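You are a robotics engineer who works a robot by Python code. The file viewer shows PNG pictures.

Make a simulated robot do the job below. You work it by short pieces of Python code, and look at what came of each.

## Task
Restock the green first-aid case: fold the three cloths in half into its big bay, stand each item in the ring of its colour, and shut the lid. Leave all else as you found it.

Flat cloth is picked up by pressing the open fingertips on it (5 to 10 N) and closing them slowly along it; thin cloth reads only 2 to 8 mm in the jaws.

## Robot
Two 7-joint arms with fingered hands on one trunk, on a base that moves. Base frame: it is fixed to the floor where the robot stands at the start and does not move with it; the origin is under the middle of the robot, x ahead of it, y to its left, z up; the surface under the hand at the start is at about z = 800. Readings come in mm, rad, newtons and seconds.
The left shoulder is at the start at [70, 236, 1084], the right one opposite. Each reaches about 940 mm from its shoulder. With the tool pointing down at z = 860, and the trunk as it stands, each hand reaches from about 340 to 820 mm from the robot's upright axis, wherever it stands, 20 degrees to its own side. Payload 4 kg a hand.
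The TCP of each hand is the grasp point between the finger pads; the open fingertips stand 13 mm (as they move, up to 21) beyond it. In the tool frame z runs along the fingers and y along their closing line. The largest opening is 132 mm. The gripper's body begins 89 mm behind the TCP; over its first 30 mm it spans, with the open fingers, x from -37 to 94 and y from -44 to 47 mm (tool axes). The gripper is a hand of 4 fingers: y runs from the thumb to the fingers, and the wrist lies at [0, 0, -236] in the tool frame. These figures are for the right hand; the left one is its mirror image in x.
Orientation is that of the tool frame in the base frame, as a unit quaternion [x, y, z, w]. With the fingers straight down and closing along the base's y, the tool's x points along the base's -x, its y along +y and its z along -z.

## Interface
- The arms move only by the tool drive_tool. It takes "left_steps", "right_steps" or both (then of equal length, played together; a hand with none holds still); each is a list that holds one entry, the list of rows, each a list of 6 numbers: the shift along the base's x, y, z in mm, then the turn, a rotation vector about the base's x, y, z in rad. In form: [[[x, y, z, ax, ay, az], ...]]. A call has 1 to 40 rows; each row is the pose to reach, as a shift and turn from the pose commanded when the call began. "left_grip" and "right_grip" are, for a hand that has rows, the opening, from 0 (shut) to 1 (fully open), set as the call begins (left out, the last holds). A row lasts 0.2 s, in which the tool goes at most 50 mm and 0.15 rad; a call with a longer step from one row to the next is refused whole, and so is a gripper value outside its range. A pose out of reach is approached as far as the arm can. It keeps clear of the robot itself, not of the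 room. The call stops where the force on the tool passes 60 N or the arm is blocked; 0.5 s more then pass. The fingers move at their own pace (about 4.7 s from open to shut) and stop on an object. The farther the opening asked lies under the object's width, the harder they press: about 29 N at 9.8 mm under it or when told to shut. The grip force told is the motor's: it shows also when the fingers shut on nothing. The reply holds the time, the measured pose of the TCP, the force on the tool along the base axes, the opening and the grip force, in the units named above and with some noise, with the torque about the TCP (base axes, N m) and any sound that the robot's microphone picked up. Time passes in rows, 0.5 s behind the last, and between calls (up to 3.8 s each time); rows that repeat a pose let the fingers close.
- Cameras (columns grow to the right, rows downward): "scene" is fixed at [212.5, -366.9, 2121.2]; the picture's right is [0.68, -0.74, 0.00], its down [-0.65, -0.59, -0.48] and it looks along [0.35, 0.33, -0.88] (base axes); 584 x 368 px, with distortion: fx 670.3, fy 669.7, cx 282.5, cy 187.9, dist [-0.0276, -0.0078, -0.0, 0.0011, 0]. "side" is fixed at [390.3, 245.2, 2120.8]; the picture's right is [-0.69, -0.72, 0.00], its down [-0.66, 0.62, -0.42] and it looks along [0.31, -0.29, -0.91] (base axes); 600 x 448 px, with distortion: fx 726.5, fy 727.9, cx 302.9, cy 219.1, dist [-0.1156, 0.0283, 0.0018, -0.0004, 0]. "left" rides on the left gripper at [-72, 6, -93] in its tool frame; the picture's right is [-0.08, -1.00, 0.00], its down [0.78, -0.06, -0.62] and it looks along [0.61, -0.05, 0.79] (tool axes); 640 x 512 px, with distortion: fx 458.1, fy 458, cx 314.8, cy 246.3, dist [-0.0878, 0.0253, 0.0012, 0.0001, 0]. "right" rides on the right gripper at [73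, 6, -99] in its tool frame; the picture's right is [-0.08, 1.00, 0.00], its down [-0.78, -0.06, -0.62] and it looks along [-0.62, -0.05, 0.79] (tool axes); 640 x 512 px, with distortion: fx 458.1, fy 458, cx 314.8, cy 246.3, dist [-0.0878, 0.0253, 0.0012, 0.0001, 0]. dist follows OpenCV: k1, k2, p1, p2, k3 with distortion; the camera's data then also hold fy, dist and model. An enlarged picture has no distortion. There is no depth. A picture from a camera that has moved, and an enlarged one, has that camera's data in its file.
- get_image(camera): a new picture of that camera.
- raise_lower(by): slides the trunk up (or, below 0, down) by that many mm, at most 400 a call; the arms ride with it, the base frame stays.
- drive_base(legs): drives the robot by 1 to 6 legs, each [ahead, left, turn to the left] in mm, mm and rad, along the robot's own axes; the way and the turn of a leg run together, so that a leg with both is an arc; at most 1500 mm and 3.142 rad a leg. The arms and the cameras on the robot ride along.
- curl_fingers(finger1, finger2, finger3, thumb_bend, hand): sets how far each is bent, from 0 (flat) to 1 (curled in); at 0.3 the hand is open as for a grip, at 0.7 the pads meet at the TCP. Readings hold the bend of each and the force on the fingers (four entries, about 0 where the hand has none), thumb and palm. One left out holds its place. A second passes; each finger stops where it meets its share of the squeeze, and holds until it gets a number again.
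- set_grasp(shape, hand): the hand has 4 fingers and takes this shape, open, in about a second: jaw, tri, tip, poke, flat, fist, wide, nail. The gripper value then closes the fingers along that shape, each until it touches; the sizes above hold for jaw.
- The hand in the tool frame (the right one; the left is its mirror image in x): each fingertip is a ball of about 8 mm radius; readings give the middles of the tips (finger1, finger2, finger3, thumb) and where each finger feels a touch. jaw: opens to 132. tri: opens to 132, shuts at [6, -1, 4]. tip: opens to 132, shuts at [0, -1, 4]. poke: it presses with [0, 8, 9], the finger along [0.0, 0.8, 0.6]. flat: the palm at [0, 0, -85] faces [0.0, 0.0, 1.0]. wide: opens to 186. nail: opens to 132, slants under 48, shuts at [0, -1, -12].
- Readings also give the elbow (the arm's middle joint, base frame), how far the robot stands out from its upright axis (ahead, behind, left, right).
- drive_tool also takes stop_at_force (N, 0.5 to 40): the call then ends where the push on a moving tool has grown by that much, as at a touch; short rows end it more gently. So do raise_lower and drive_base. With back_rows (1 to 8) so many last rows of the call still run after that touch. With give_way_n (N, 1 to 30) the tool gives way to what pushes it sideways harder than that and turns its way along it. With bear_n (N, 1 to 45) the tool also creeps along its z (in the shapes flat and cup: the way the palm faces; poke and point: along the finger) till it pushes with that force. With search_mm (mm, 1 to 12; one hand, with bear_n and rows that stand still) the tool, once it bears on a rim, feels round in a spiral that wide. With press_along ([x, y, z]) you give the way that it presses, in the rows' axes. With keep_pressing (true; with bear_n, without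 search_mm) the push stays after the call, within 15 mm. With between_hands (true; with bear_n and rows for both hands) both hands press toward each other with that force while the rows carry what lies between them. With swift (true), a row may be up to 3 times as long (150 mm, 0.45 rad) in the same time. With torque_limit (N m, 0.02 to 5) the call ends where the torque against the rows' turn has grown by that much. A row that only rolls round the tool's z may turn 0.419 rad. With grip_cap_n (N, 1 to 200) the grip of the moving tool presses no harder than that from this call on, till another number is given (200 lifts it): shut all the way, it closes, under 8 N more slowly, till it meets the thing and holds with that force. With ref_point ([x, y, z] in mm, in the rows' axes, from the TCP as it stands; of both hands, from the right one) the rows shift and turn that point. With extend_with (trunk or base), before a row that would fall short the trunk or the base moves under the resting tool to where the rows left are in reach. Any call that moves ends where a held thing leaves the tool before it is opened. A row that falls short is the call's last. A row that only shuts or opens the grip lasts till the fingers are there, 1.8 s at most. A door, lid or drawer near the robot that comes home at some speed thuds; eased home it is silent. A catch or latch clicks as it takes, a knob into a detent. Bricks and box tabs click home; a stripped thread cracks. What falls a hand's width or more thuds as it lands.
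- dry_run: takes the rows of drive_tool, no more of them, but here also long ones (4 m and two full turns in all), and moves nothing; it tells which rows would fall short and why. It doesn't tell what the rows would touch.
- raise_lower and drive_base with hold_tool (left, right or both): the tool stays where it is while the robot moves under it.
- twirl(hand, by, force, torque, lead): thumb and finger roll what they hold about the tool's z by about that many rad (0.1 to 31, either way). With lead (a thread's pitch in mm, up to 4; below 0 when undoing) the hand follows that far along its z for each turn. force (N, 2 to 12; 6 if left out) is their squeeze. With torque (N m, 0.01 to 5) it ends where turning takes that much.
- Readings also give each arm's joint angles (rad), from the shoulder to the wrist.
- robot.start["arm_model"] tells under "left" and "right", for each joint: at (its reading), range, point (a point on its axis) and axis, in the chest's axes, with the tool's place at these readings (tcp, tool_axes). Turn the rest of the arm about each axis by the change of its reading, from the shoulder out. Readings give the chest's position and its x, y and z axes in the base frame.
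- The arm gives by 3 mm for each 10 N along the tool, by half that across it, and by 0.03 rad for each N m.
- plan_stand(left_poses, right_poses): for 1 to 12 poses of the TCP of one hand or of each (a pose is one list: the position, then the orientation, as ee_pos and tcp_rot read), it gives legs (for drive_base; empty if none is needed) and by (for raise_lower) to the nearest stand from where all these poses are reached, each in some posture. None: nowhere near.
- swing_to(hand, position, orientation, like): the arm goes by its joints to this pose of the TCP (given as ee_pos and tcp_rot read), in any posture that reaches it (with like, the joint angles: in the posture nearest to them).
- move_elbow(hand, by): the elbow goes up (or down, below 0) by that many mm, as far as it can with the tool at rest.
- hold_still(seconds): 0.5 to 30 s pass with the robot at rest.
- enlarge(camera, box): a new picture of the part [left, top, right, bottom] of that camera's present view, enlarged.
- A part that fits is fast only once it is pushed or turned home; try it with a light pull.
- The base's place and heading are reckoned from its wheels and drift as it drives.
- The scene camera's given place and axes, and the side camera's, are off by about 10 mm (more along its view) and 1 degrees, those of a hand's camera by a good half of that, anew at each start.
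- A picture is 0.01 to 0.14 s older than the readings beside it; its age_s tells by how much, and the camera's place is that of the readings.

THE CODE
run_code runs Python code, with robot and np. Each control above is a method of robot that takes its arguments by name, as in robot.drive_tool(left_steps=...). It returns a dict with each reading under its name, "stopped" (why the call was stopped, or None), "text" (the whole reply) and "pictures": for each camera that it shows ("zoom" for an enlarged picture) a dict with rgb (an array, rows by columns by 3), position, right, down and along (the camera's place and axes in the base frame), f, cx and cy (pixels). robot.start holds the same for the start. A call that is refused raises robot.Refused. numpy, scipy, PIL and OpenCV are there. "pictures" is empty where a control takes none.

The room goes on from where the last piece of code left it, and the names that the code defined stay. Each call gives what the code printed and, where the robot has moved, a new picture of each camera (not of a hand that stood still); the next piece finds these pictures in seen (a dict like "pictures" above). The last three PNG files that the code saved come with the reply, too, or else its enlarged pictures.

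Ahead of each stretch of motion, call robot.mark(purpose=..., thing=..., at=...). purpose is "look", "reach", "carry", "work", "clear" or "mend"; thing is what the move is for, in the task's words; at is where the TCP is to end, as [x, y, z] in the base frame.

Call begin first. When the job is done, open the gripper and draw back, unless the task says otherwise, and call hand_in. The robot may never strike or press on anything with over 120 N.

Request:
begin()

```text
The code runs in /workdir/runs/start0.
clock: 0.0
left_ee_pos: [458.5, 152.1, 1158.1]
left_tcp_rot: [0.003, 1.0, 0.001, -0.003]
left_contact_force: [0.0, 0.0, 0.0]
left_moment: [0.0, 0.0, 0.0]
left_grip_width: 131.8
left_grasp_force: 0.1
left_shape: jaw
left_bend: [0.3, 0.3, 0.3, 0.3]
left_finger forces: [0.0, 0.0, 0.1, 0.1, 0.0, 0.0]
left_fingertips: [[-23.6, 73.6, 5.2], [0.2, 73.7, 4.7], [22.6, 73.7, 4.3], [-0.5, -76.1, 3.4]]
left_joint angles: [2.875, 0.215, -2.386, 1.58, -1.4, 1.229, -2.248]
left_elbow: [183.1, 289.0, 1409.0]
right_ee_pos: [523.2, -371.2, 1048.1]
right_tcp_rot: [0.002, 1.0, 0.002, 0.001]
right_contact_force: [0.0, 0.0, 0.0]
right_moment: [0.0, 0.0, 0.0]
right_grip_width: 131.8
right_grasp_force: 0.1
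right_shape: jaw
right_bend: [0.3, 0.3, 0.3, 0.3]
right_finger forces: [0.1, 0.1, 0.0, 0.0, 0.0, 0.0]
right_fingertips: [[23.2, 74.4, 4.7], [0.0, 73.7, 4.9], [-22.9, 73.5, 6.0], [0.2, -75.3, 3.8]]
right_joint angles: [-0.452, 2.548, 0.543, 1.532, -1.431, 0.846, 0.529]
right_elbow: [224.0, -415.8, 1339.1]
trunk travel left (down, up): [-563.0, 377.0]
robot x, y, heading: [1.8, 1.8, -0.001]
stands out: [580.0, 290.0, 370.0, 500.0]
chest position: [3.2, -0.9, 1083.3]
chest axes: [[1.0, 0.0, -0.003], [0.0, 1.0, 0.0008], [0.003, -0.0008, 1.0]]
at 0 s; pictures: scene, right, left, side
```

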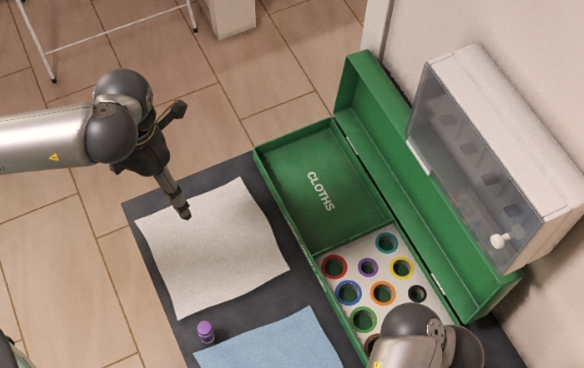

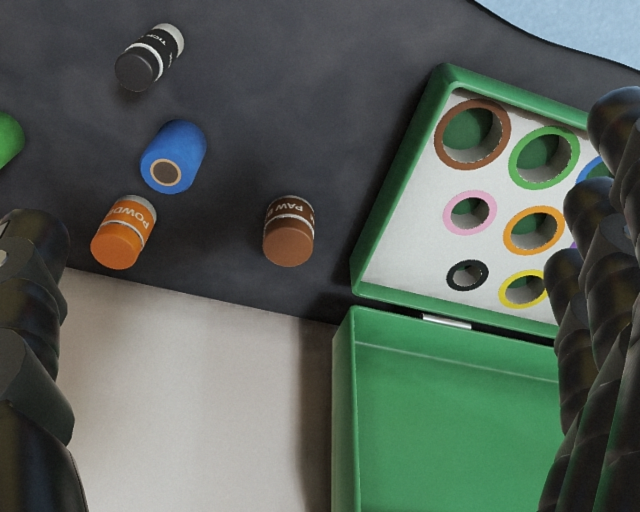

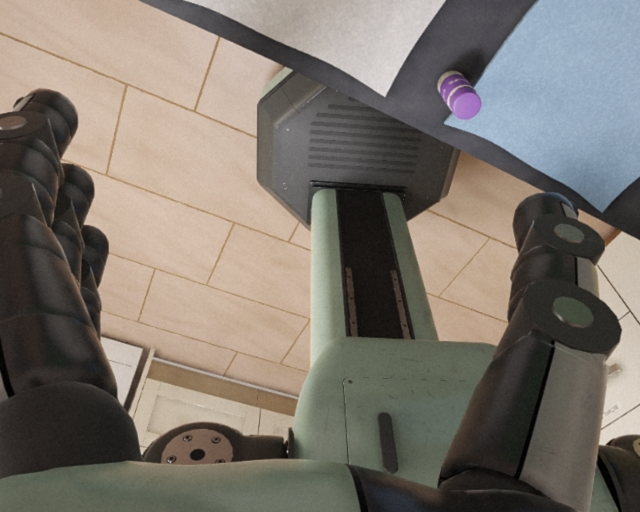

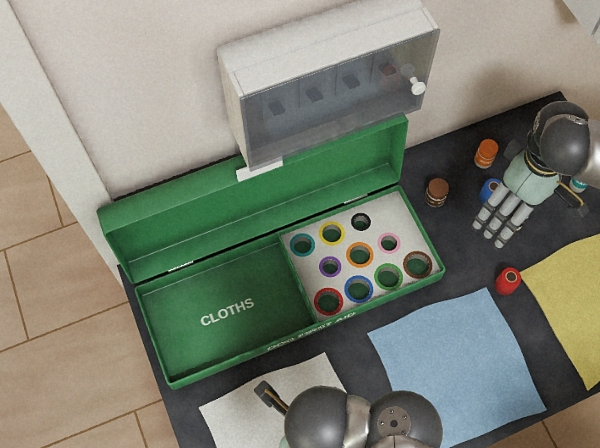

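```python
import numpy as np, cv2, json
from PIL import Image
print(robot.start.keys())
print(robot.start['text'] if 'text' in robot.start else '')
for k,v in robot.start['pictures'].items():
    print(k, {kk:(vv if kk!='rgb' else vv.shape) for kk,vv in v.items()})
print(json.dumps(robot.start['arm_model'], default=lambda o:o.tolist())[:3000])
for c in ['scene','side']:
    im=robot.start['pictures'][c]['rgb']
    Image.fromarray(im).resize((im.shape[1]*3,im.shape[0]*3),Image.LANCZOS).save(f'{c}_big.png')
```

```text
dict_keys(['stopped', 'text', 'clock', 'left_ee_pos', 'left_tcp_rot', 'left_contact_force', 'left_moment', 'left_grip_width', 'left_grasp_force', 'left_shape', 'left_bend', 'left_finger forces', 'left_fingertips', 'left_joint angles', 'left_elbow', 'right_ee_pos', 'right_tcp_rot', 'right_contact_force', 'right_moment', 'right_grip_width', 'right_grasp_force', 'right_shape', 'right_bend', 'right_finger forces', 'right_fingertips', 'right_joint angles', 'right_elbow', 'trunk travel left (down, up)', 'robot x, y, heading', 'stands out', 'chest position', 'chest axes', 'pictures', 'arm_model'])
clock: 0.0
left_ee_pos: [458.5, 152.1, 1158.1]
left_tcp_rot: [0.003, 1.0, 0.001, -0.003]
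left_contact_force: [0.0, 0.0, 0.0]
left_moment: [0.0, 0.0, 0.0]
left_grip_width: 131.8
left_grasp_force: 0.1
left_shape: jaw
left_bend: [0.3, 0.3, 0.3, 0.3]
left_finger forces: [0.0, 0.0, 0.1, 0.1, 0.0, 0.0]
left_fingertips: [[-23.6, 73.6, 5.2], [0.2, 73.7, 4.7], [22.6, 73.7, 4.3], [-0.5, -76.1, 3.4]]
left_joint angles: [2.875, 0.215, -2.386, 1.58, -1.4, 1.229, -2.248]
left_elbow: [183.1, 289.0, 1409.0]
right_ee_pos: [523.2, -371.2, 1048.1]
right_tcp_rot: [0.002, 1.0, 0.002, 0.001]
right_contact_force: [0.0, 0.0, 0.0]
right_moment: [0.0, 0.0, 0.0]
right_grip_width: 131.8
right_grasp_force: 0.1
right_shape: jaw
right_bend: [0.3, 0.3, 0.3, 0.3]
right_finger forces: [0.1, 0.1, 0.0, 0.0, 0.0, 0.0]
right_fingertips: [[23.2, 74.4, 4.7], [0.0, 73.7, 4.9], [-22.9, 73.5, 6.0], [0.2, -75.3, 3.8]]
right_joint angles: [-0.452, 2.548, 0.543, 1.532, -1.431, 0.846, 0.529]
right_elbow: [224.0, -415.8, 1339.1]
trunk travel left (down, up): [-563.0, 377.0]
robot x, y, heading: [1.8, 1.8, -0.001]
stands out: [580.0, 290.0, 370.0, 500.0]
chest position: [3.2, -0.9, 1083.3]
chest axes: [[1.0, 0.0, -0.003], [0.0, 1.0, 0.0008], [0.003, -0.0008, 1.0]]
scene {'position': array([ 212.5, -366.9, 2121.2]), 'right': array([ 0.6753, -0.7376,  0.    ]), 'down': array([-0.6465, -0.5919, -0.4813]), 'along': array([ 0.355 ,  0.325 , -0.8766]), 'f': 670.3, 'cx': 282.5, 'cy': 187.9, 'fy': 669.7, 'dist': array([-0.0276, -0.0078, -0.    ,  0.0011,  0.    ]), 'model': 'radial', 'age_s': 0.096, 'rgb': (368, 584, 3)}
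right {'position': array([ 451.1, -364.6, 1145.4]), 'right': array([0.0806, 0.9967, 0.0029]), 'down': array([ 0.7828, -0.0651,  0.6188]), 'along': array([ 0.617 , -0.0476, -0.7855]), 'f': 458.1, 'cx': 314.8, 'cy': 246.3, 'fy': 458.0, 'dist': array([-0.0878,  0.0253,  0.0012,  0.0001,  0.    ]), 'model': 'radial', 'age_s': 0.032, 'rgb': (512, 640, 3)}
left {'position': array([ 531.1,  157.5, 1251.2]), 'right': array([ 0.0713, -0.9975, -0.0011]), 'down': array([-0.7825, -0.0566,  0.62  ]), 'along': array([-0.6185, -0.0434, -0.7846]), 'f': 458.1, 'cx': 314.8, 'cy': 246.3, 'fy': 458.0, 'dist': array([-0.0878,  0.0253,  0.0012,  0.0001,  0.    ]), 'model': 'radial', 'age_s': 0.049, 'rgb': (512, 640, 3)}
side {'position': array([ 390.3,  245.2, 2120.8]), 'right': array([-0.6896, -0.7242,  0.    ]), 'down': array([-0.6558,  0.6245, -0.4243]), 'along': array([ 0.3073, -0.2926, -0.9055]), 'f': 726.5, 'cx': 302.9, 'cy': 219.1, 'fy': 727.9, 'dist': array([-0.1156,  0.0283,  0.0018, -0.0004,  0.    ]), 'model': 'radial', 'age_s': 0.059, 'rgb': (448, 600, 3)}
{"left": {"at": [2.87473, 0.2152, -2.38517, 1.5804, -1.39975, 1.22906, -2.24781], "range": [[-1.15192, 2.96706], [-0.40143, 2.56563], [-2.56563, 2.56563], [0.03491, 2.51327], [-1.46608, 1.46608], [-2.00713, 2.00713], [-3.00197, 3.00197]], "point": [[66.8, 163.1, 0.4], [66.8, 236.3, 0.3], [93.3, 258.7, 98.6], [178.5, 289.7, 326.3], [393.5, 107.8, 340.1], [451.4, 153.8, 313.8], [451.5, 153.8, 258.8]], "axis": [[0.0, -1.0, 0.0008], [-0.9654, 0.0002, 0.2608], [-0.2548, -0.2143, -0.943], [0.6221, 0.7102, -0.3295], [-0.2618, -0.2079, -0.9425], [-0.6212, 0.7836, -0.0003], [-0.0009, -0.0004, 1.0]], "slides": [false, false, false, false, false, false, false], "tcp": [451.6, 153.8, 77.5], "tool_axes": [[-1.0, 0.0067, -0.0009], [0.0067, 1.0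, 0.0004], [0.0009, 0.0004, -1.0]]}, "right": {"at": [-0.45221, 2.54818, 0.54332, 1.53275, -1.43187, 0.84736, 0.52883], "range": [[-1.15192, 2.96706], [-0.40143, 2.56563], [-2.56563, 2.56563], [0.03491, 2.51327], [-1.46608, 1.46608], [-2.00713, 2.00713], [-3.00197, 3.00197]], "point": [[66.8, -161.4, 0.6], [66.8, -234.7, 0.7], [104.3, -292.9, 78.5], [220.0, -415.3, 256.7], [485.1, -319.3, 256.9], [515.0, -370.0, 205.1], [515.5, -369.9, 150.1]], "axis": [[0.0, -1.0, 0.0008], [-0.9008, 0.0003, 0.4343], [0.3601, -0.5586, 0.7472], [-0.2578, 0.7102, 0.6551], [0.3258, -0.5745, 0.7509], [0.8652, 0.5014, 0.0083], [0.0082, 0.0023, -1.0]], "slides": [false, false, false, false, false, false, false], "tcp": [517.0, -369.5, -31.2], "tool_axes": [[-1.0, 0.0035, -0.0082], [0.0035, 1.0, 0.0023], [0.0082, 0.0023, -1.0]]}}
at 0 s; pictures: scene_big.png, side_big.png
```

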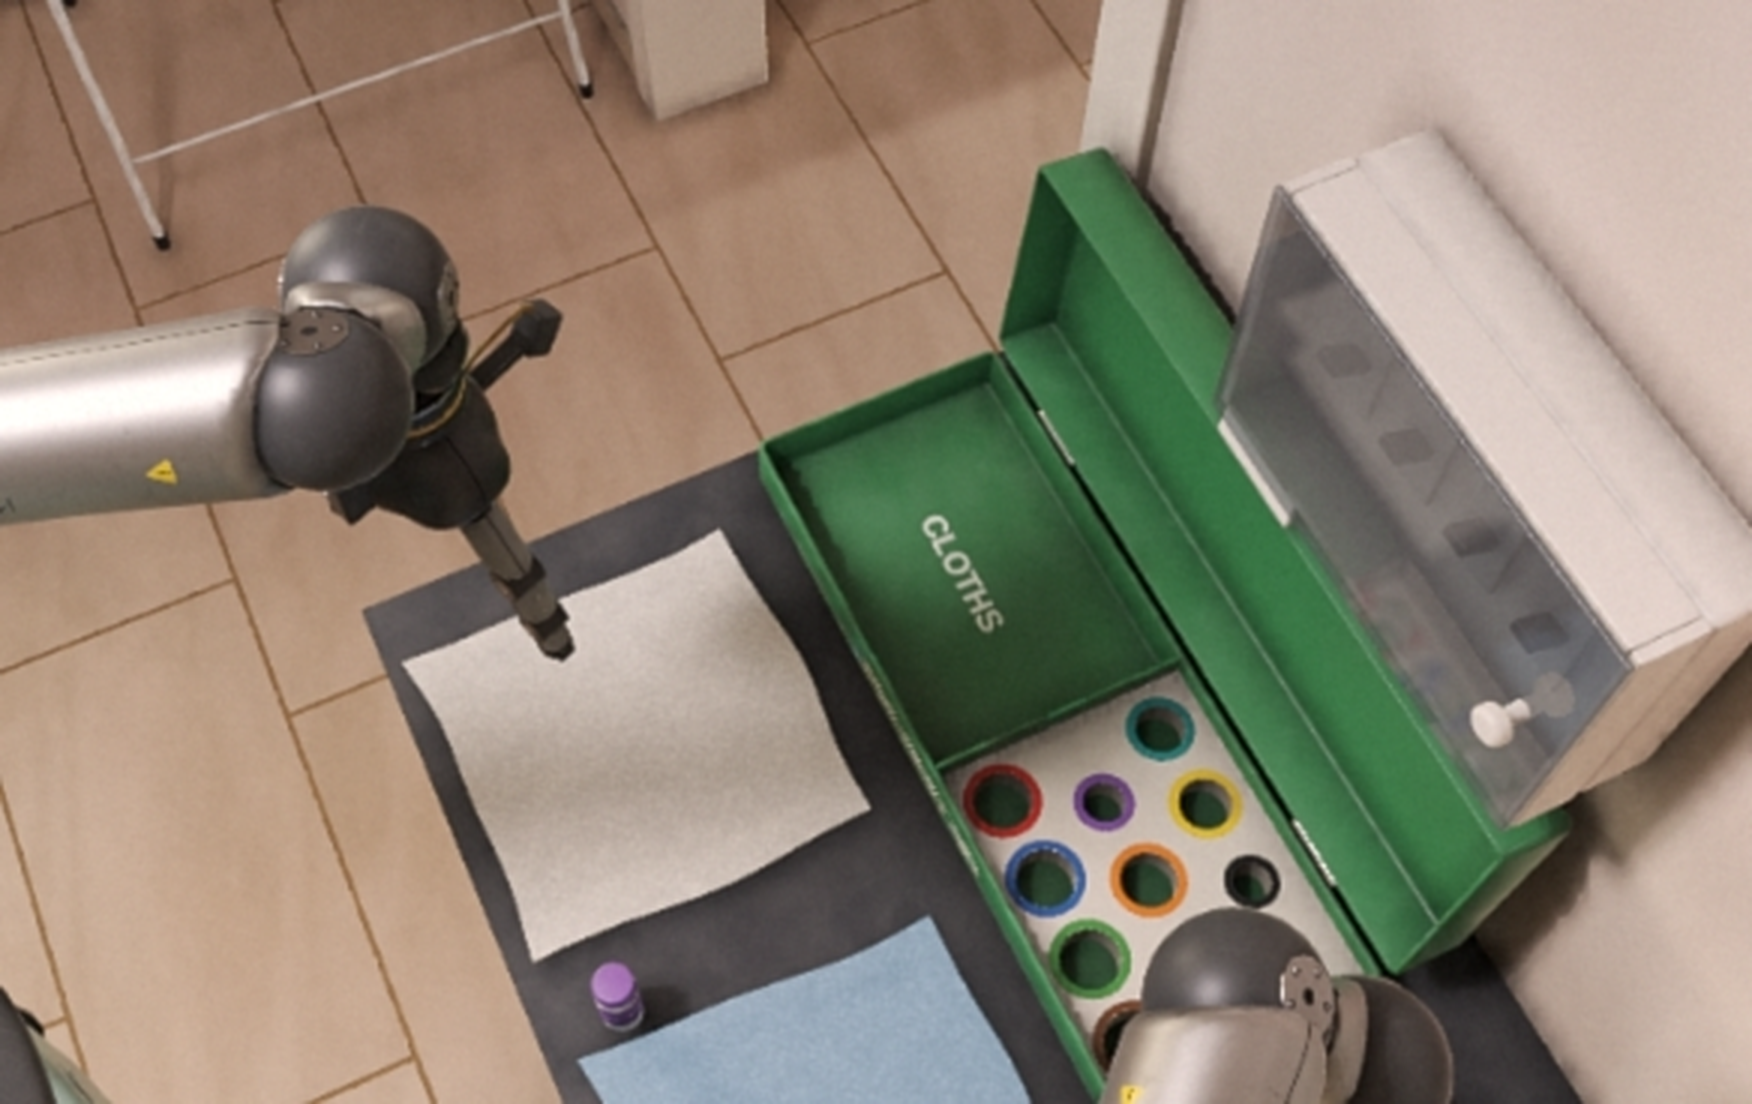

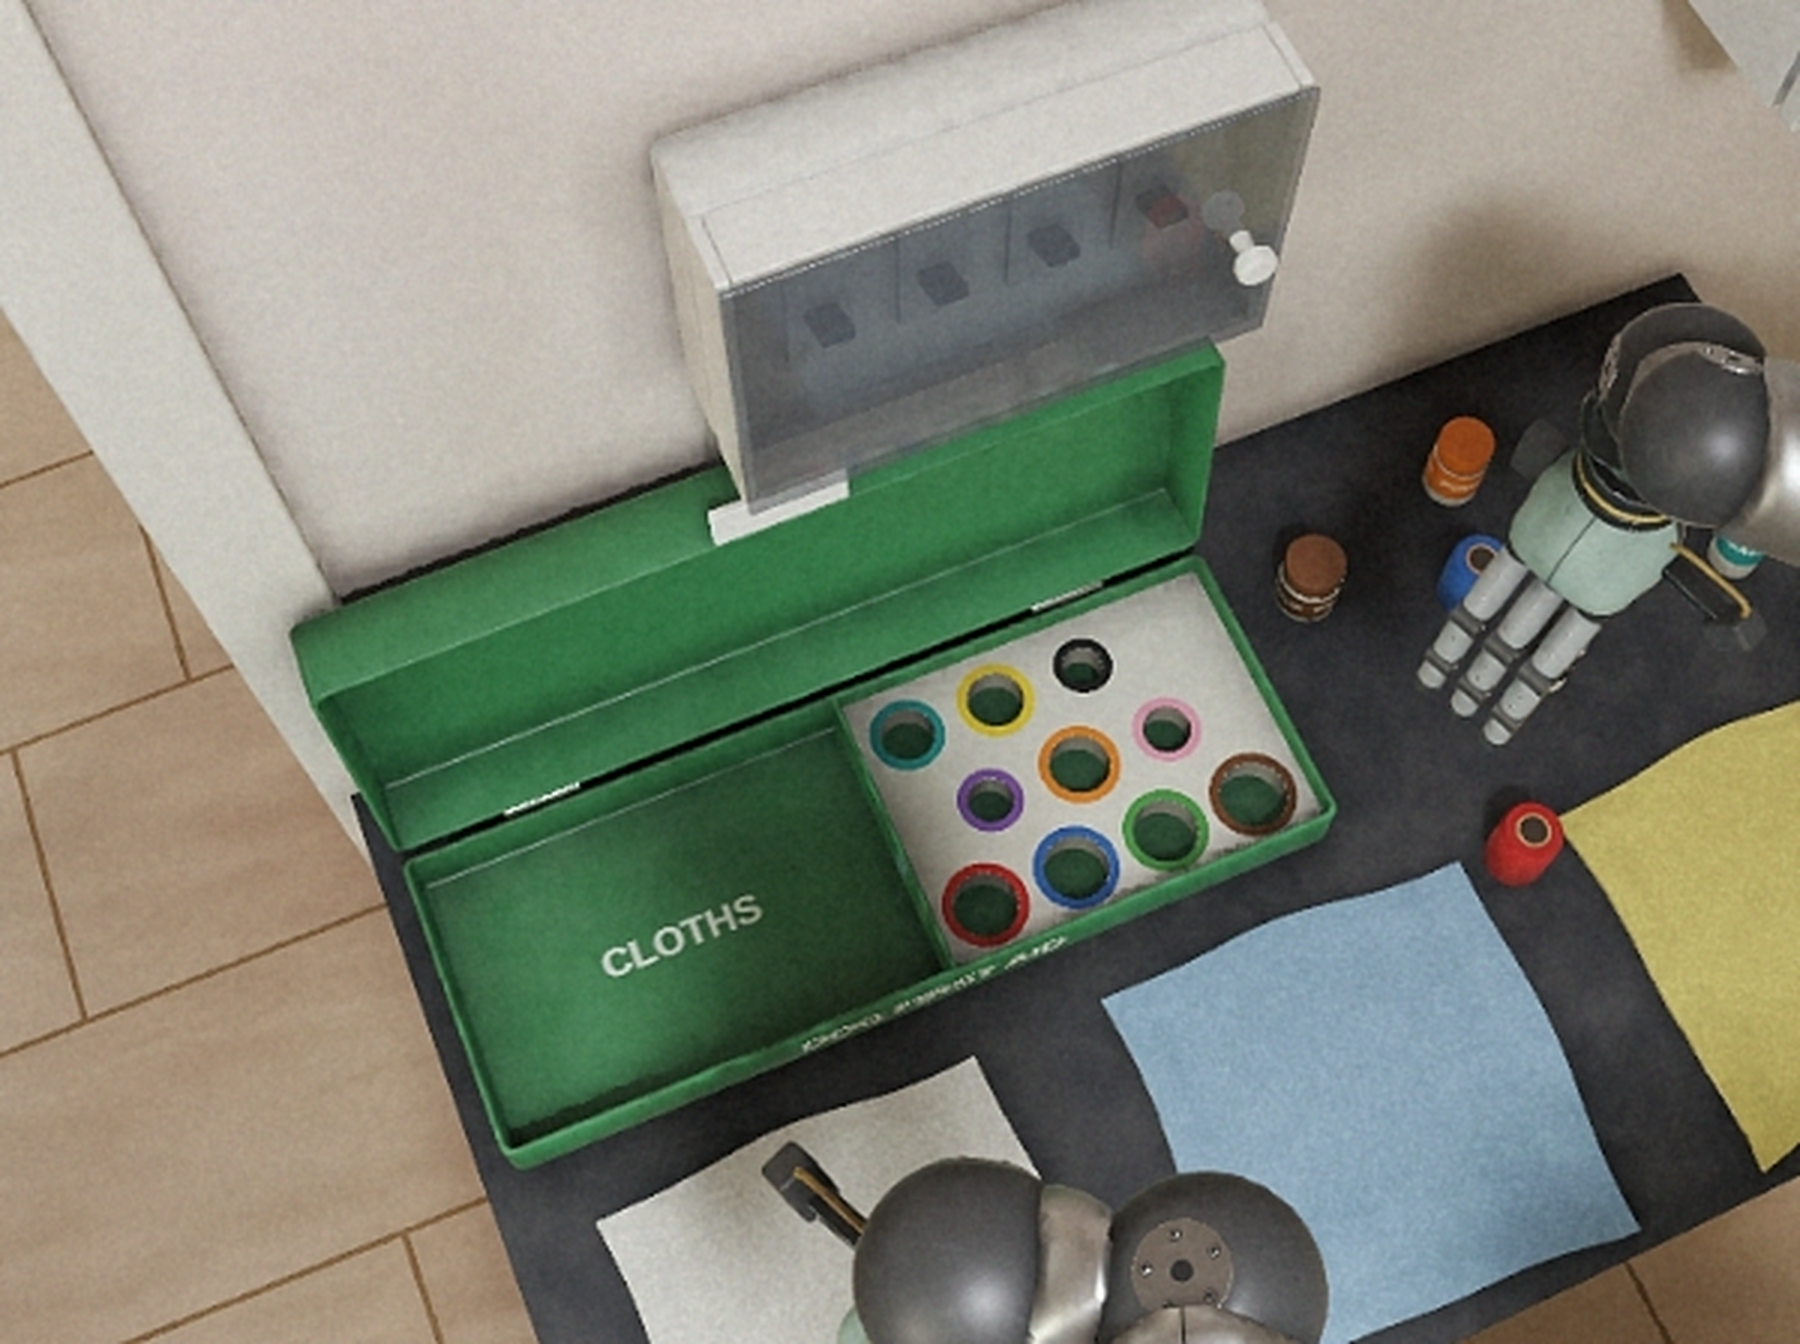

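```python
from scipy.spatial.transform import Rotation as R
def camK(p):
    return np.array([[p['f'],0,p['cx']],[0,p.get('fy',p['f']),p['cy']],[0,0,1.]])
def camD(p):
    d=p.get('dist',None)
    return np.zeros(5) if d is None else np.array(d,float)
def camR(p):
    return np.array([p['right'],p['down'],p['along']],float)  # rows
def ray(p,u,v):
    x=cv2.undistortPointsIter(np.array([[[u,v]]],float),camK(p),camD(p),None,None,(cv2.TERM_CRITERIA_COUNT|cv2.TERM_CRITERIA_EPS,50,1e-9))[0,0]
    d=camR(p).T@np.array([x[0],x[1],1.]); return np.array(p['position'],float), d/np.linalg.norm(d)
def onz(p,u,v,z):
    o,d=ray(p,u,v); return o+d*(z-o[2])/d[2]
def proj(p,X):
    X=np.atleast_2d(np.array(X,float)); Y=(X-p['position'])@camR(p).T
    x=Y[:,0]/Y[:,2]; y=Y[:,1]/Y[:,2]; k1,k2,p1,p2,k3=camD(p)
    r2=x*x+y*y; rad=1+k1*r2+k2*r2**2+k3*r2**3
    xd=x*rad+2*p1*x*y+p2*(r2+2*x*x); yd=y*rad+p1*(r2+2*y*y)+2*p2*x*y
    K=camK(p); out=np.stack([K[0,0]*xd+K[0,2],K[1,1]*yd+K[1,2]],1)
    out[(Y[:,2]<=0)|(r2>2.0)]=-1e4
    return out
def tri(obs):
    A=np.zeros((3,3));b=np.zeros(3);rs=[]
    for p,u,v in obs:
        o,d=ray(p,u,v);M=np.eye(3)-np.outer(d,d);A+=M;b+=M@o;rs.append((o,d))
    X=np.linalg.solve(A,b)
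    return X,[float(np.linalg.norm(np.cross(X-o,d))) for o,d in rs]
def ortho(p,z,x0,x1,y0,y1,s=1.0,grid=50):
    # image: up = +x, left = +y
    xs=np.arange(x1,x0,-1/s); ys=np.arange(y1,y0,-1/s)
    XX,YY=np.meshgrid(xs,ys,indexing='ij')
    uv=proj(p,np.stack([XX.ravel(),YY.ravel(),np.full(XX.size,z)],1)).astype(np.float32)
    im=cv2.remap(p['rgb'],uv[:,0].reshape(XX.shape),uv[:,1].reshape(XX.shape),cv2.INTER_CUBIC).copy()
    if grid:
        for x in np.arange(np.ceil(x0/grid)*grid,x1,grid):
            r=int((x1-x)*s); ov=im.copy(); cv2.line(ov,(0,r),(im.shape[1],r),(255,255,0),1); im=cv2.addWeighted(ov,.3,im,.7,0); cv2.putText(im,str(int(x)),(2,r-2),0,.4,(255,255,0),1)
        for y in np.arange(np.ceil(y0/grid)*grid,y1,grid):
            c=int((y1-y)*s); ov=im.copy(); cv2.line(ov,(c,0),(c,im.shape[0]),(255,255,0),1); im=cv2.addWeighted(ov,.3,im,.7,0); cv2.putText(im,str(int(y)),(c+2,12),0,.4,(255,255,0),1)
    return im
def save(im,n): Image.fromarray(im).save(n)
P0=robot.start['pictures']
save(ortho(P0['side'],800,100,1100,-900,650,1.0),'o_side.png')
save(ortho(P0['scene'],800,100,1100,-900,650,1.0),'o_scene.png')
save(ortho(P0['right'],800,100,1100,-900,650,1.0),'o_right.png')
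```

```text
at 0 s; pictures: o_side.png, o_scene.png, o_right.png
```

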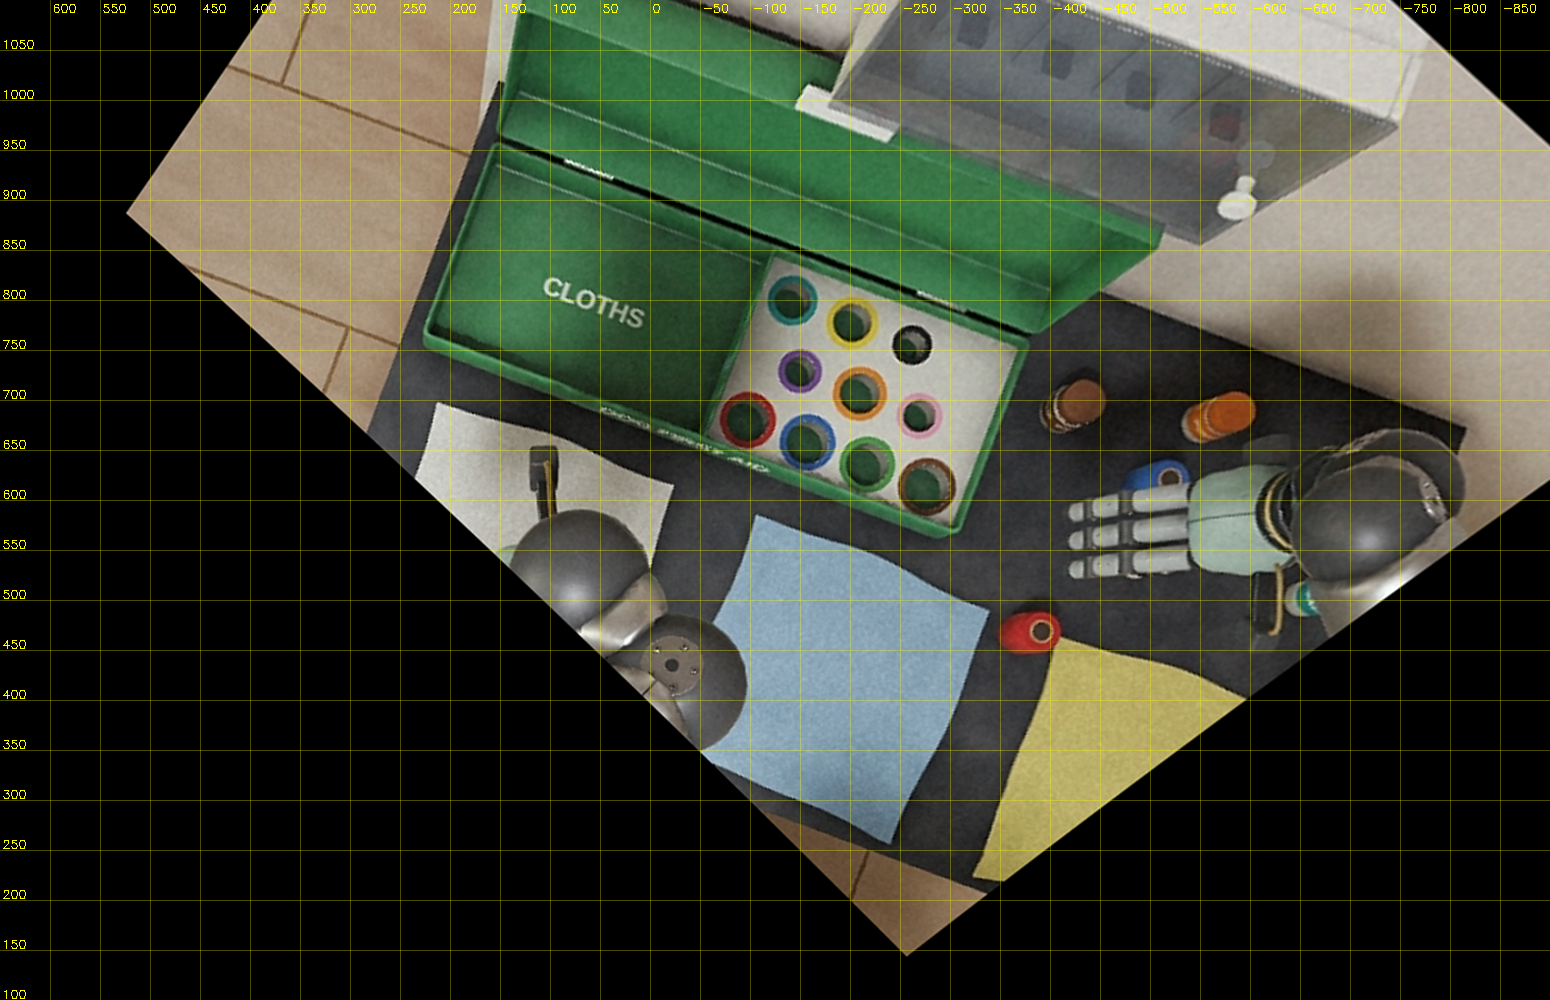

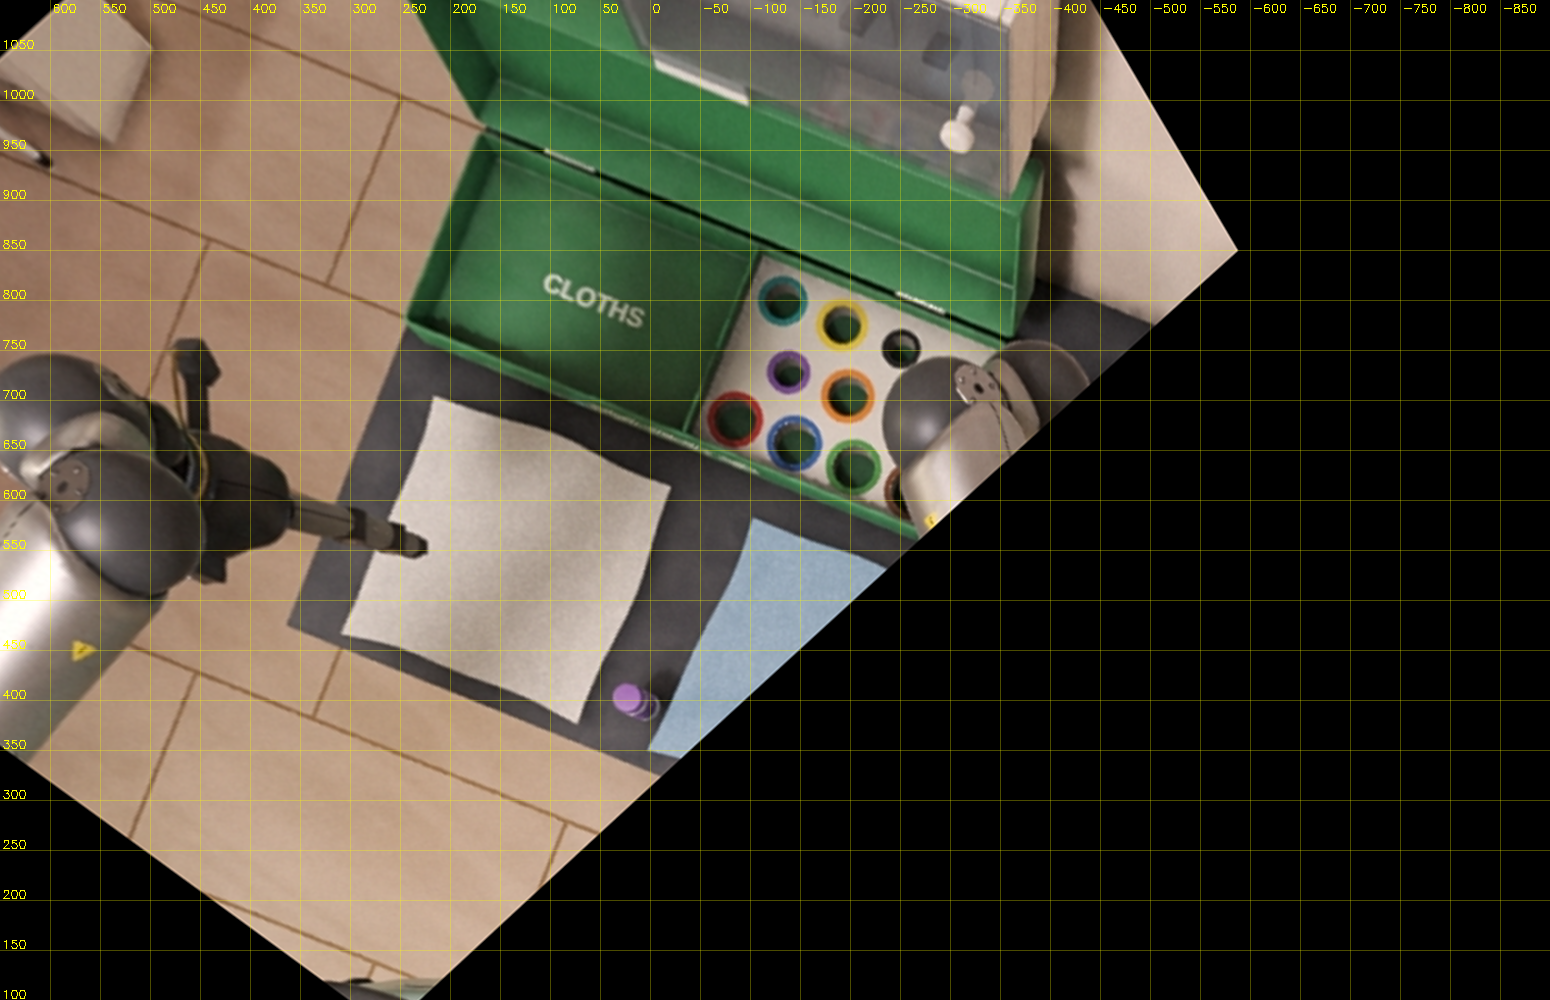

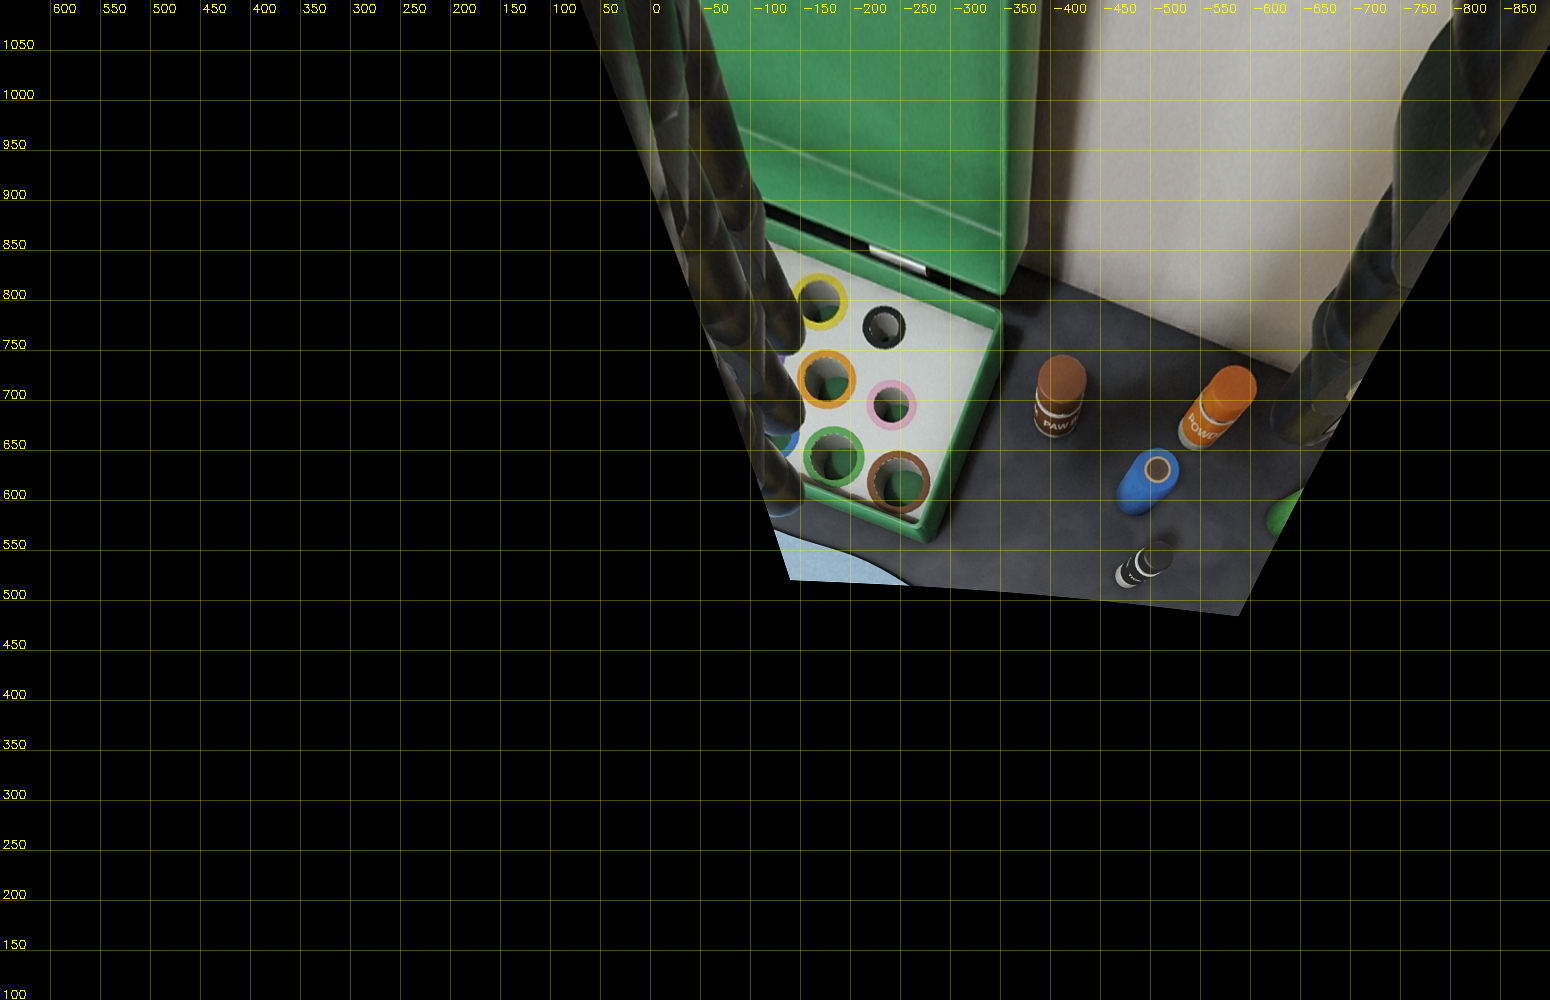

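```python
def zoom(c,box,n=None):
    r=robot.enlarge(camera=c,box=box); p=r['pictures']['zoom']
    if n: save(p['rgb'],n)
    return p
Z={}
Z['side_rings']=zoom('side',[270,170,460,330],'z1.png')
Z['scene_rings']=zoom('scene',[290,210,470,368],'z2.png')
Z['side_items']=zoom('side',[410,80,600,310],'z3.png')
for k,v in Z.items(): print(k,{kk:(vv if kk!='rgb' else vv.shape) for kk,vv in v.items()})
```

```text
side_rings {'position': array([ 390.3,  245.2, 2120.8]), 'right': array([-0.6896, -0.7242,  0.    ]), 'down': array([-0.6558,  0.6245, -0.4243]), 'along': array([ 0.3073, -0.2926, -0.9055]), 'f': 2018.5, 'cx': 125.7, 'cy': 137.1, 'age_s': 0.059, 'rgb': (447, 600, 3)}
scene_rings {'position': array([ 212.5, -366.9, 2121.2]), 'right': array([ 0.6753, -0.7376,  0.    ]), 'down': array([-0.6465, -0.5919, -0.4813]), 'along': array([ 0.355 ,  0.325 , -0.8766]), 'f': 1571.4, 'cx': 62.6, 'cy': -52.0, 'age_s': 0.096, 'rgb': (372, 584, 3)}
side_items {'position': array([ 390.3,  245.2, 2120.8]), 'right': array([-0.6896, -0.7242,  0.    ]), 'down': array([-0.6558,  0.6245, -0.4243]), 'along': array([ 0.3073, -0.2926, -0.9055]), 'f': 1381.6, 'cx': -6.6, 'cy': 271.0, 'age_s': 0.059, 'rgb': (447, 600, 3)}
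at 0 s; pictures: z1.png, z2.png, z3.png
```

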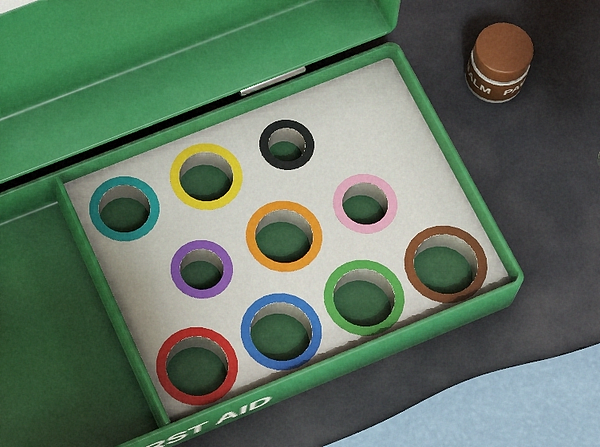

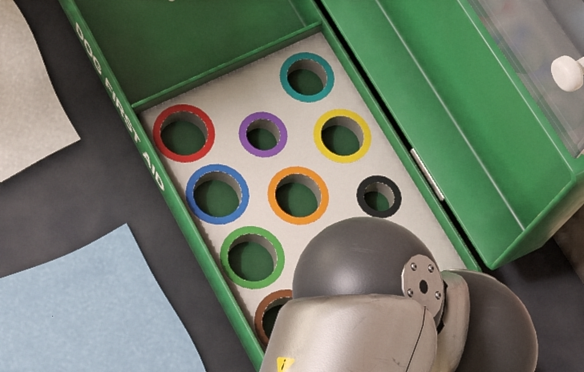

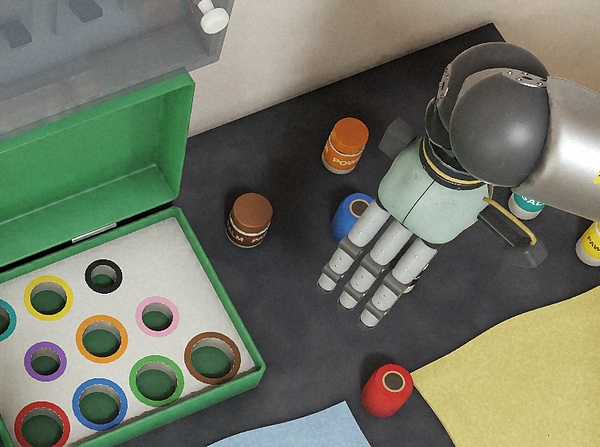

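```python
def mosaic(c,box=None,s=3.0):
    base=robot.get_image(camera=c)['pictures'][c]
    H,W=base['rgb'].shape[:2]
    if box is None: box=[0,0,W,H]
    l,t,r,b=box
    tw,th=W/s*0.9,H/s*0.9
    nx=int(np.ceil((r-l)/tw)); ny=int(np.ceil((b-t)/th))
    tiles=[]
    for i in range(nx):
        for j in range(ny):
            cx=l+(i+.5)*(r-l)/nx; cy=t+(j+.5)*(b-t)/ny
            x0=int(np.clip(cx-W/s/2,0,W-W/s)); y0=int(np.clip(cy-H/s/2,0,H-H/s))
            tiles.append(robot.enlarge(camera=c,box=[x0,y0,int(x0+W/s),int(y0+H/s)])['pictures']['zoom'])
    F=base['f']*s
    xs=[];ys=[]
    for p in tiles:
        h,w=p['rgb'].shape[:2]
        xs+= [(0-p['cx'])/p['f'],(w-1-p['cx'])/p['f']]; ys+=[(0-p['cy'])/p['f'],(h-1-p['cy'])/p['f']]
    CX=-min(xs)*F; CY=-min(ys)*F; WW=int((max(xs)-min(xs))*F); HH=int((max(ys)-min(ys))*F)
    acc=np.zeros((HH,WW,3),np.float32); wt=np.zeros((HH,WW),np.float32)
    for p in tiles:
        h,w=p['rgb'].shape[:2]; k=F/p['f']
        M=np.array([[k,0,CX-k*p['cx']],[0,k,CY-k*p['cy']]])
        wy=np.minimum(np.arange(h),np.arange(h)[::-1]).astype(np.float32); wx=np.minimum(np.arange(w),np.arange(w)[::-1]).astype(np.float32)
        ww=cv2.warpAffine(np.outer(wy,wx),M,(WW,HH))
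        acc+=cv2.warpAffine(p['rgb'].astype(np.float32),M,(WW,HH),flags=cv2.INTER_CUBIC,borderMode=cv2.BORDER_REPLICATE)*ww[...,None]; wt+=ww
    out={k:base[k] for k in ['position','right','down','along']}
    out.update(f=F,cx=CX,cy=CY,rgb=np.clip(acc/np.maximum(wt,1e-6)[...,None],0,255).astype(np.uint8))
    return out
import time
t=time.time()
M0={c:mosaic(c,s=3) for c in ['side','scene']}
print(time.time()-t,[ (m['rgb'].shape,m['f'],m['cx'],m['cy']) for m in M0.values()])
save(M0['side']['rgb'],'m_side.png');save(M0['scene']['rgb'],'m_scene.png')
```

```text
16.367369413375854 [((1380, 1856, 3), 2179.5, 937.5701594314252, 678.1108576642335), ((1115, 1762, 3), 2010.8999999999999, 855.4529148882752, 571.4126587998995)]
at 0 s; pictures: m_side.png, m_scene.png
```

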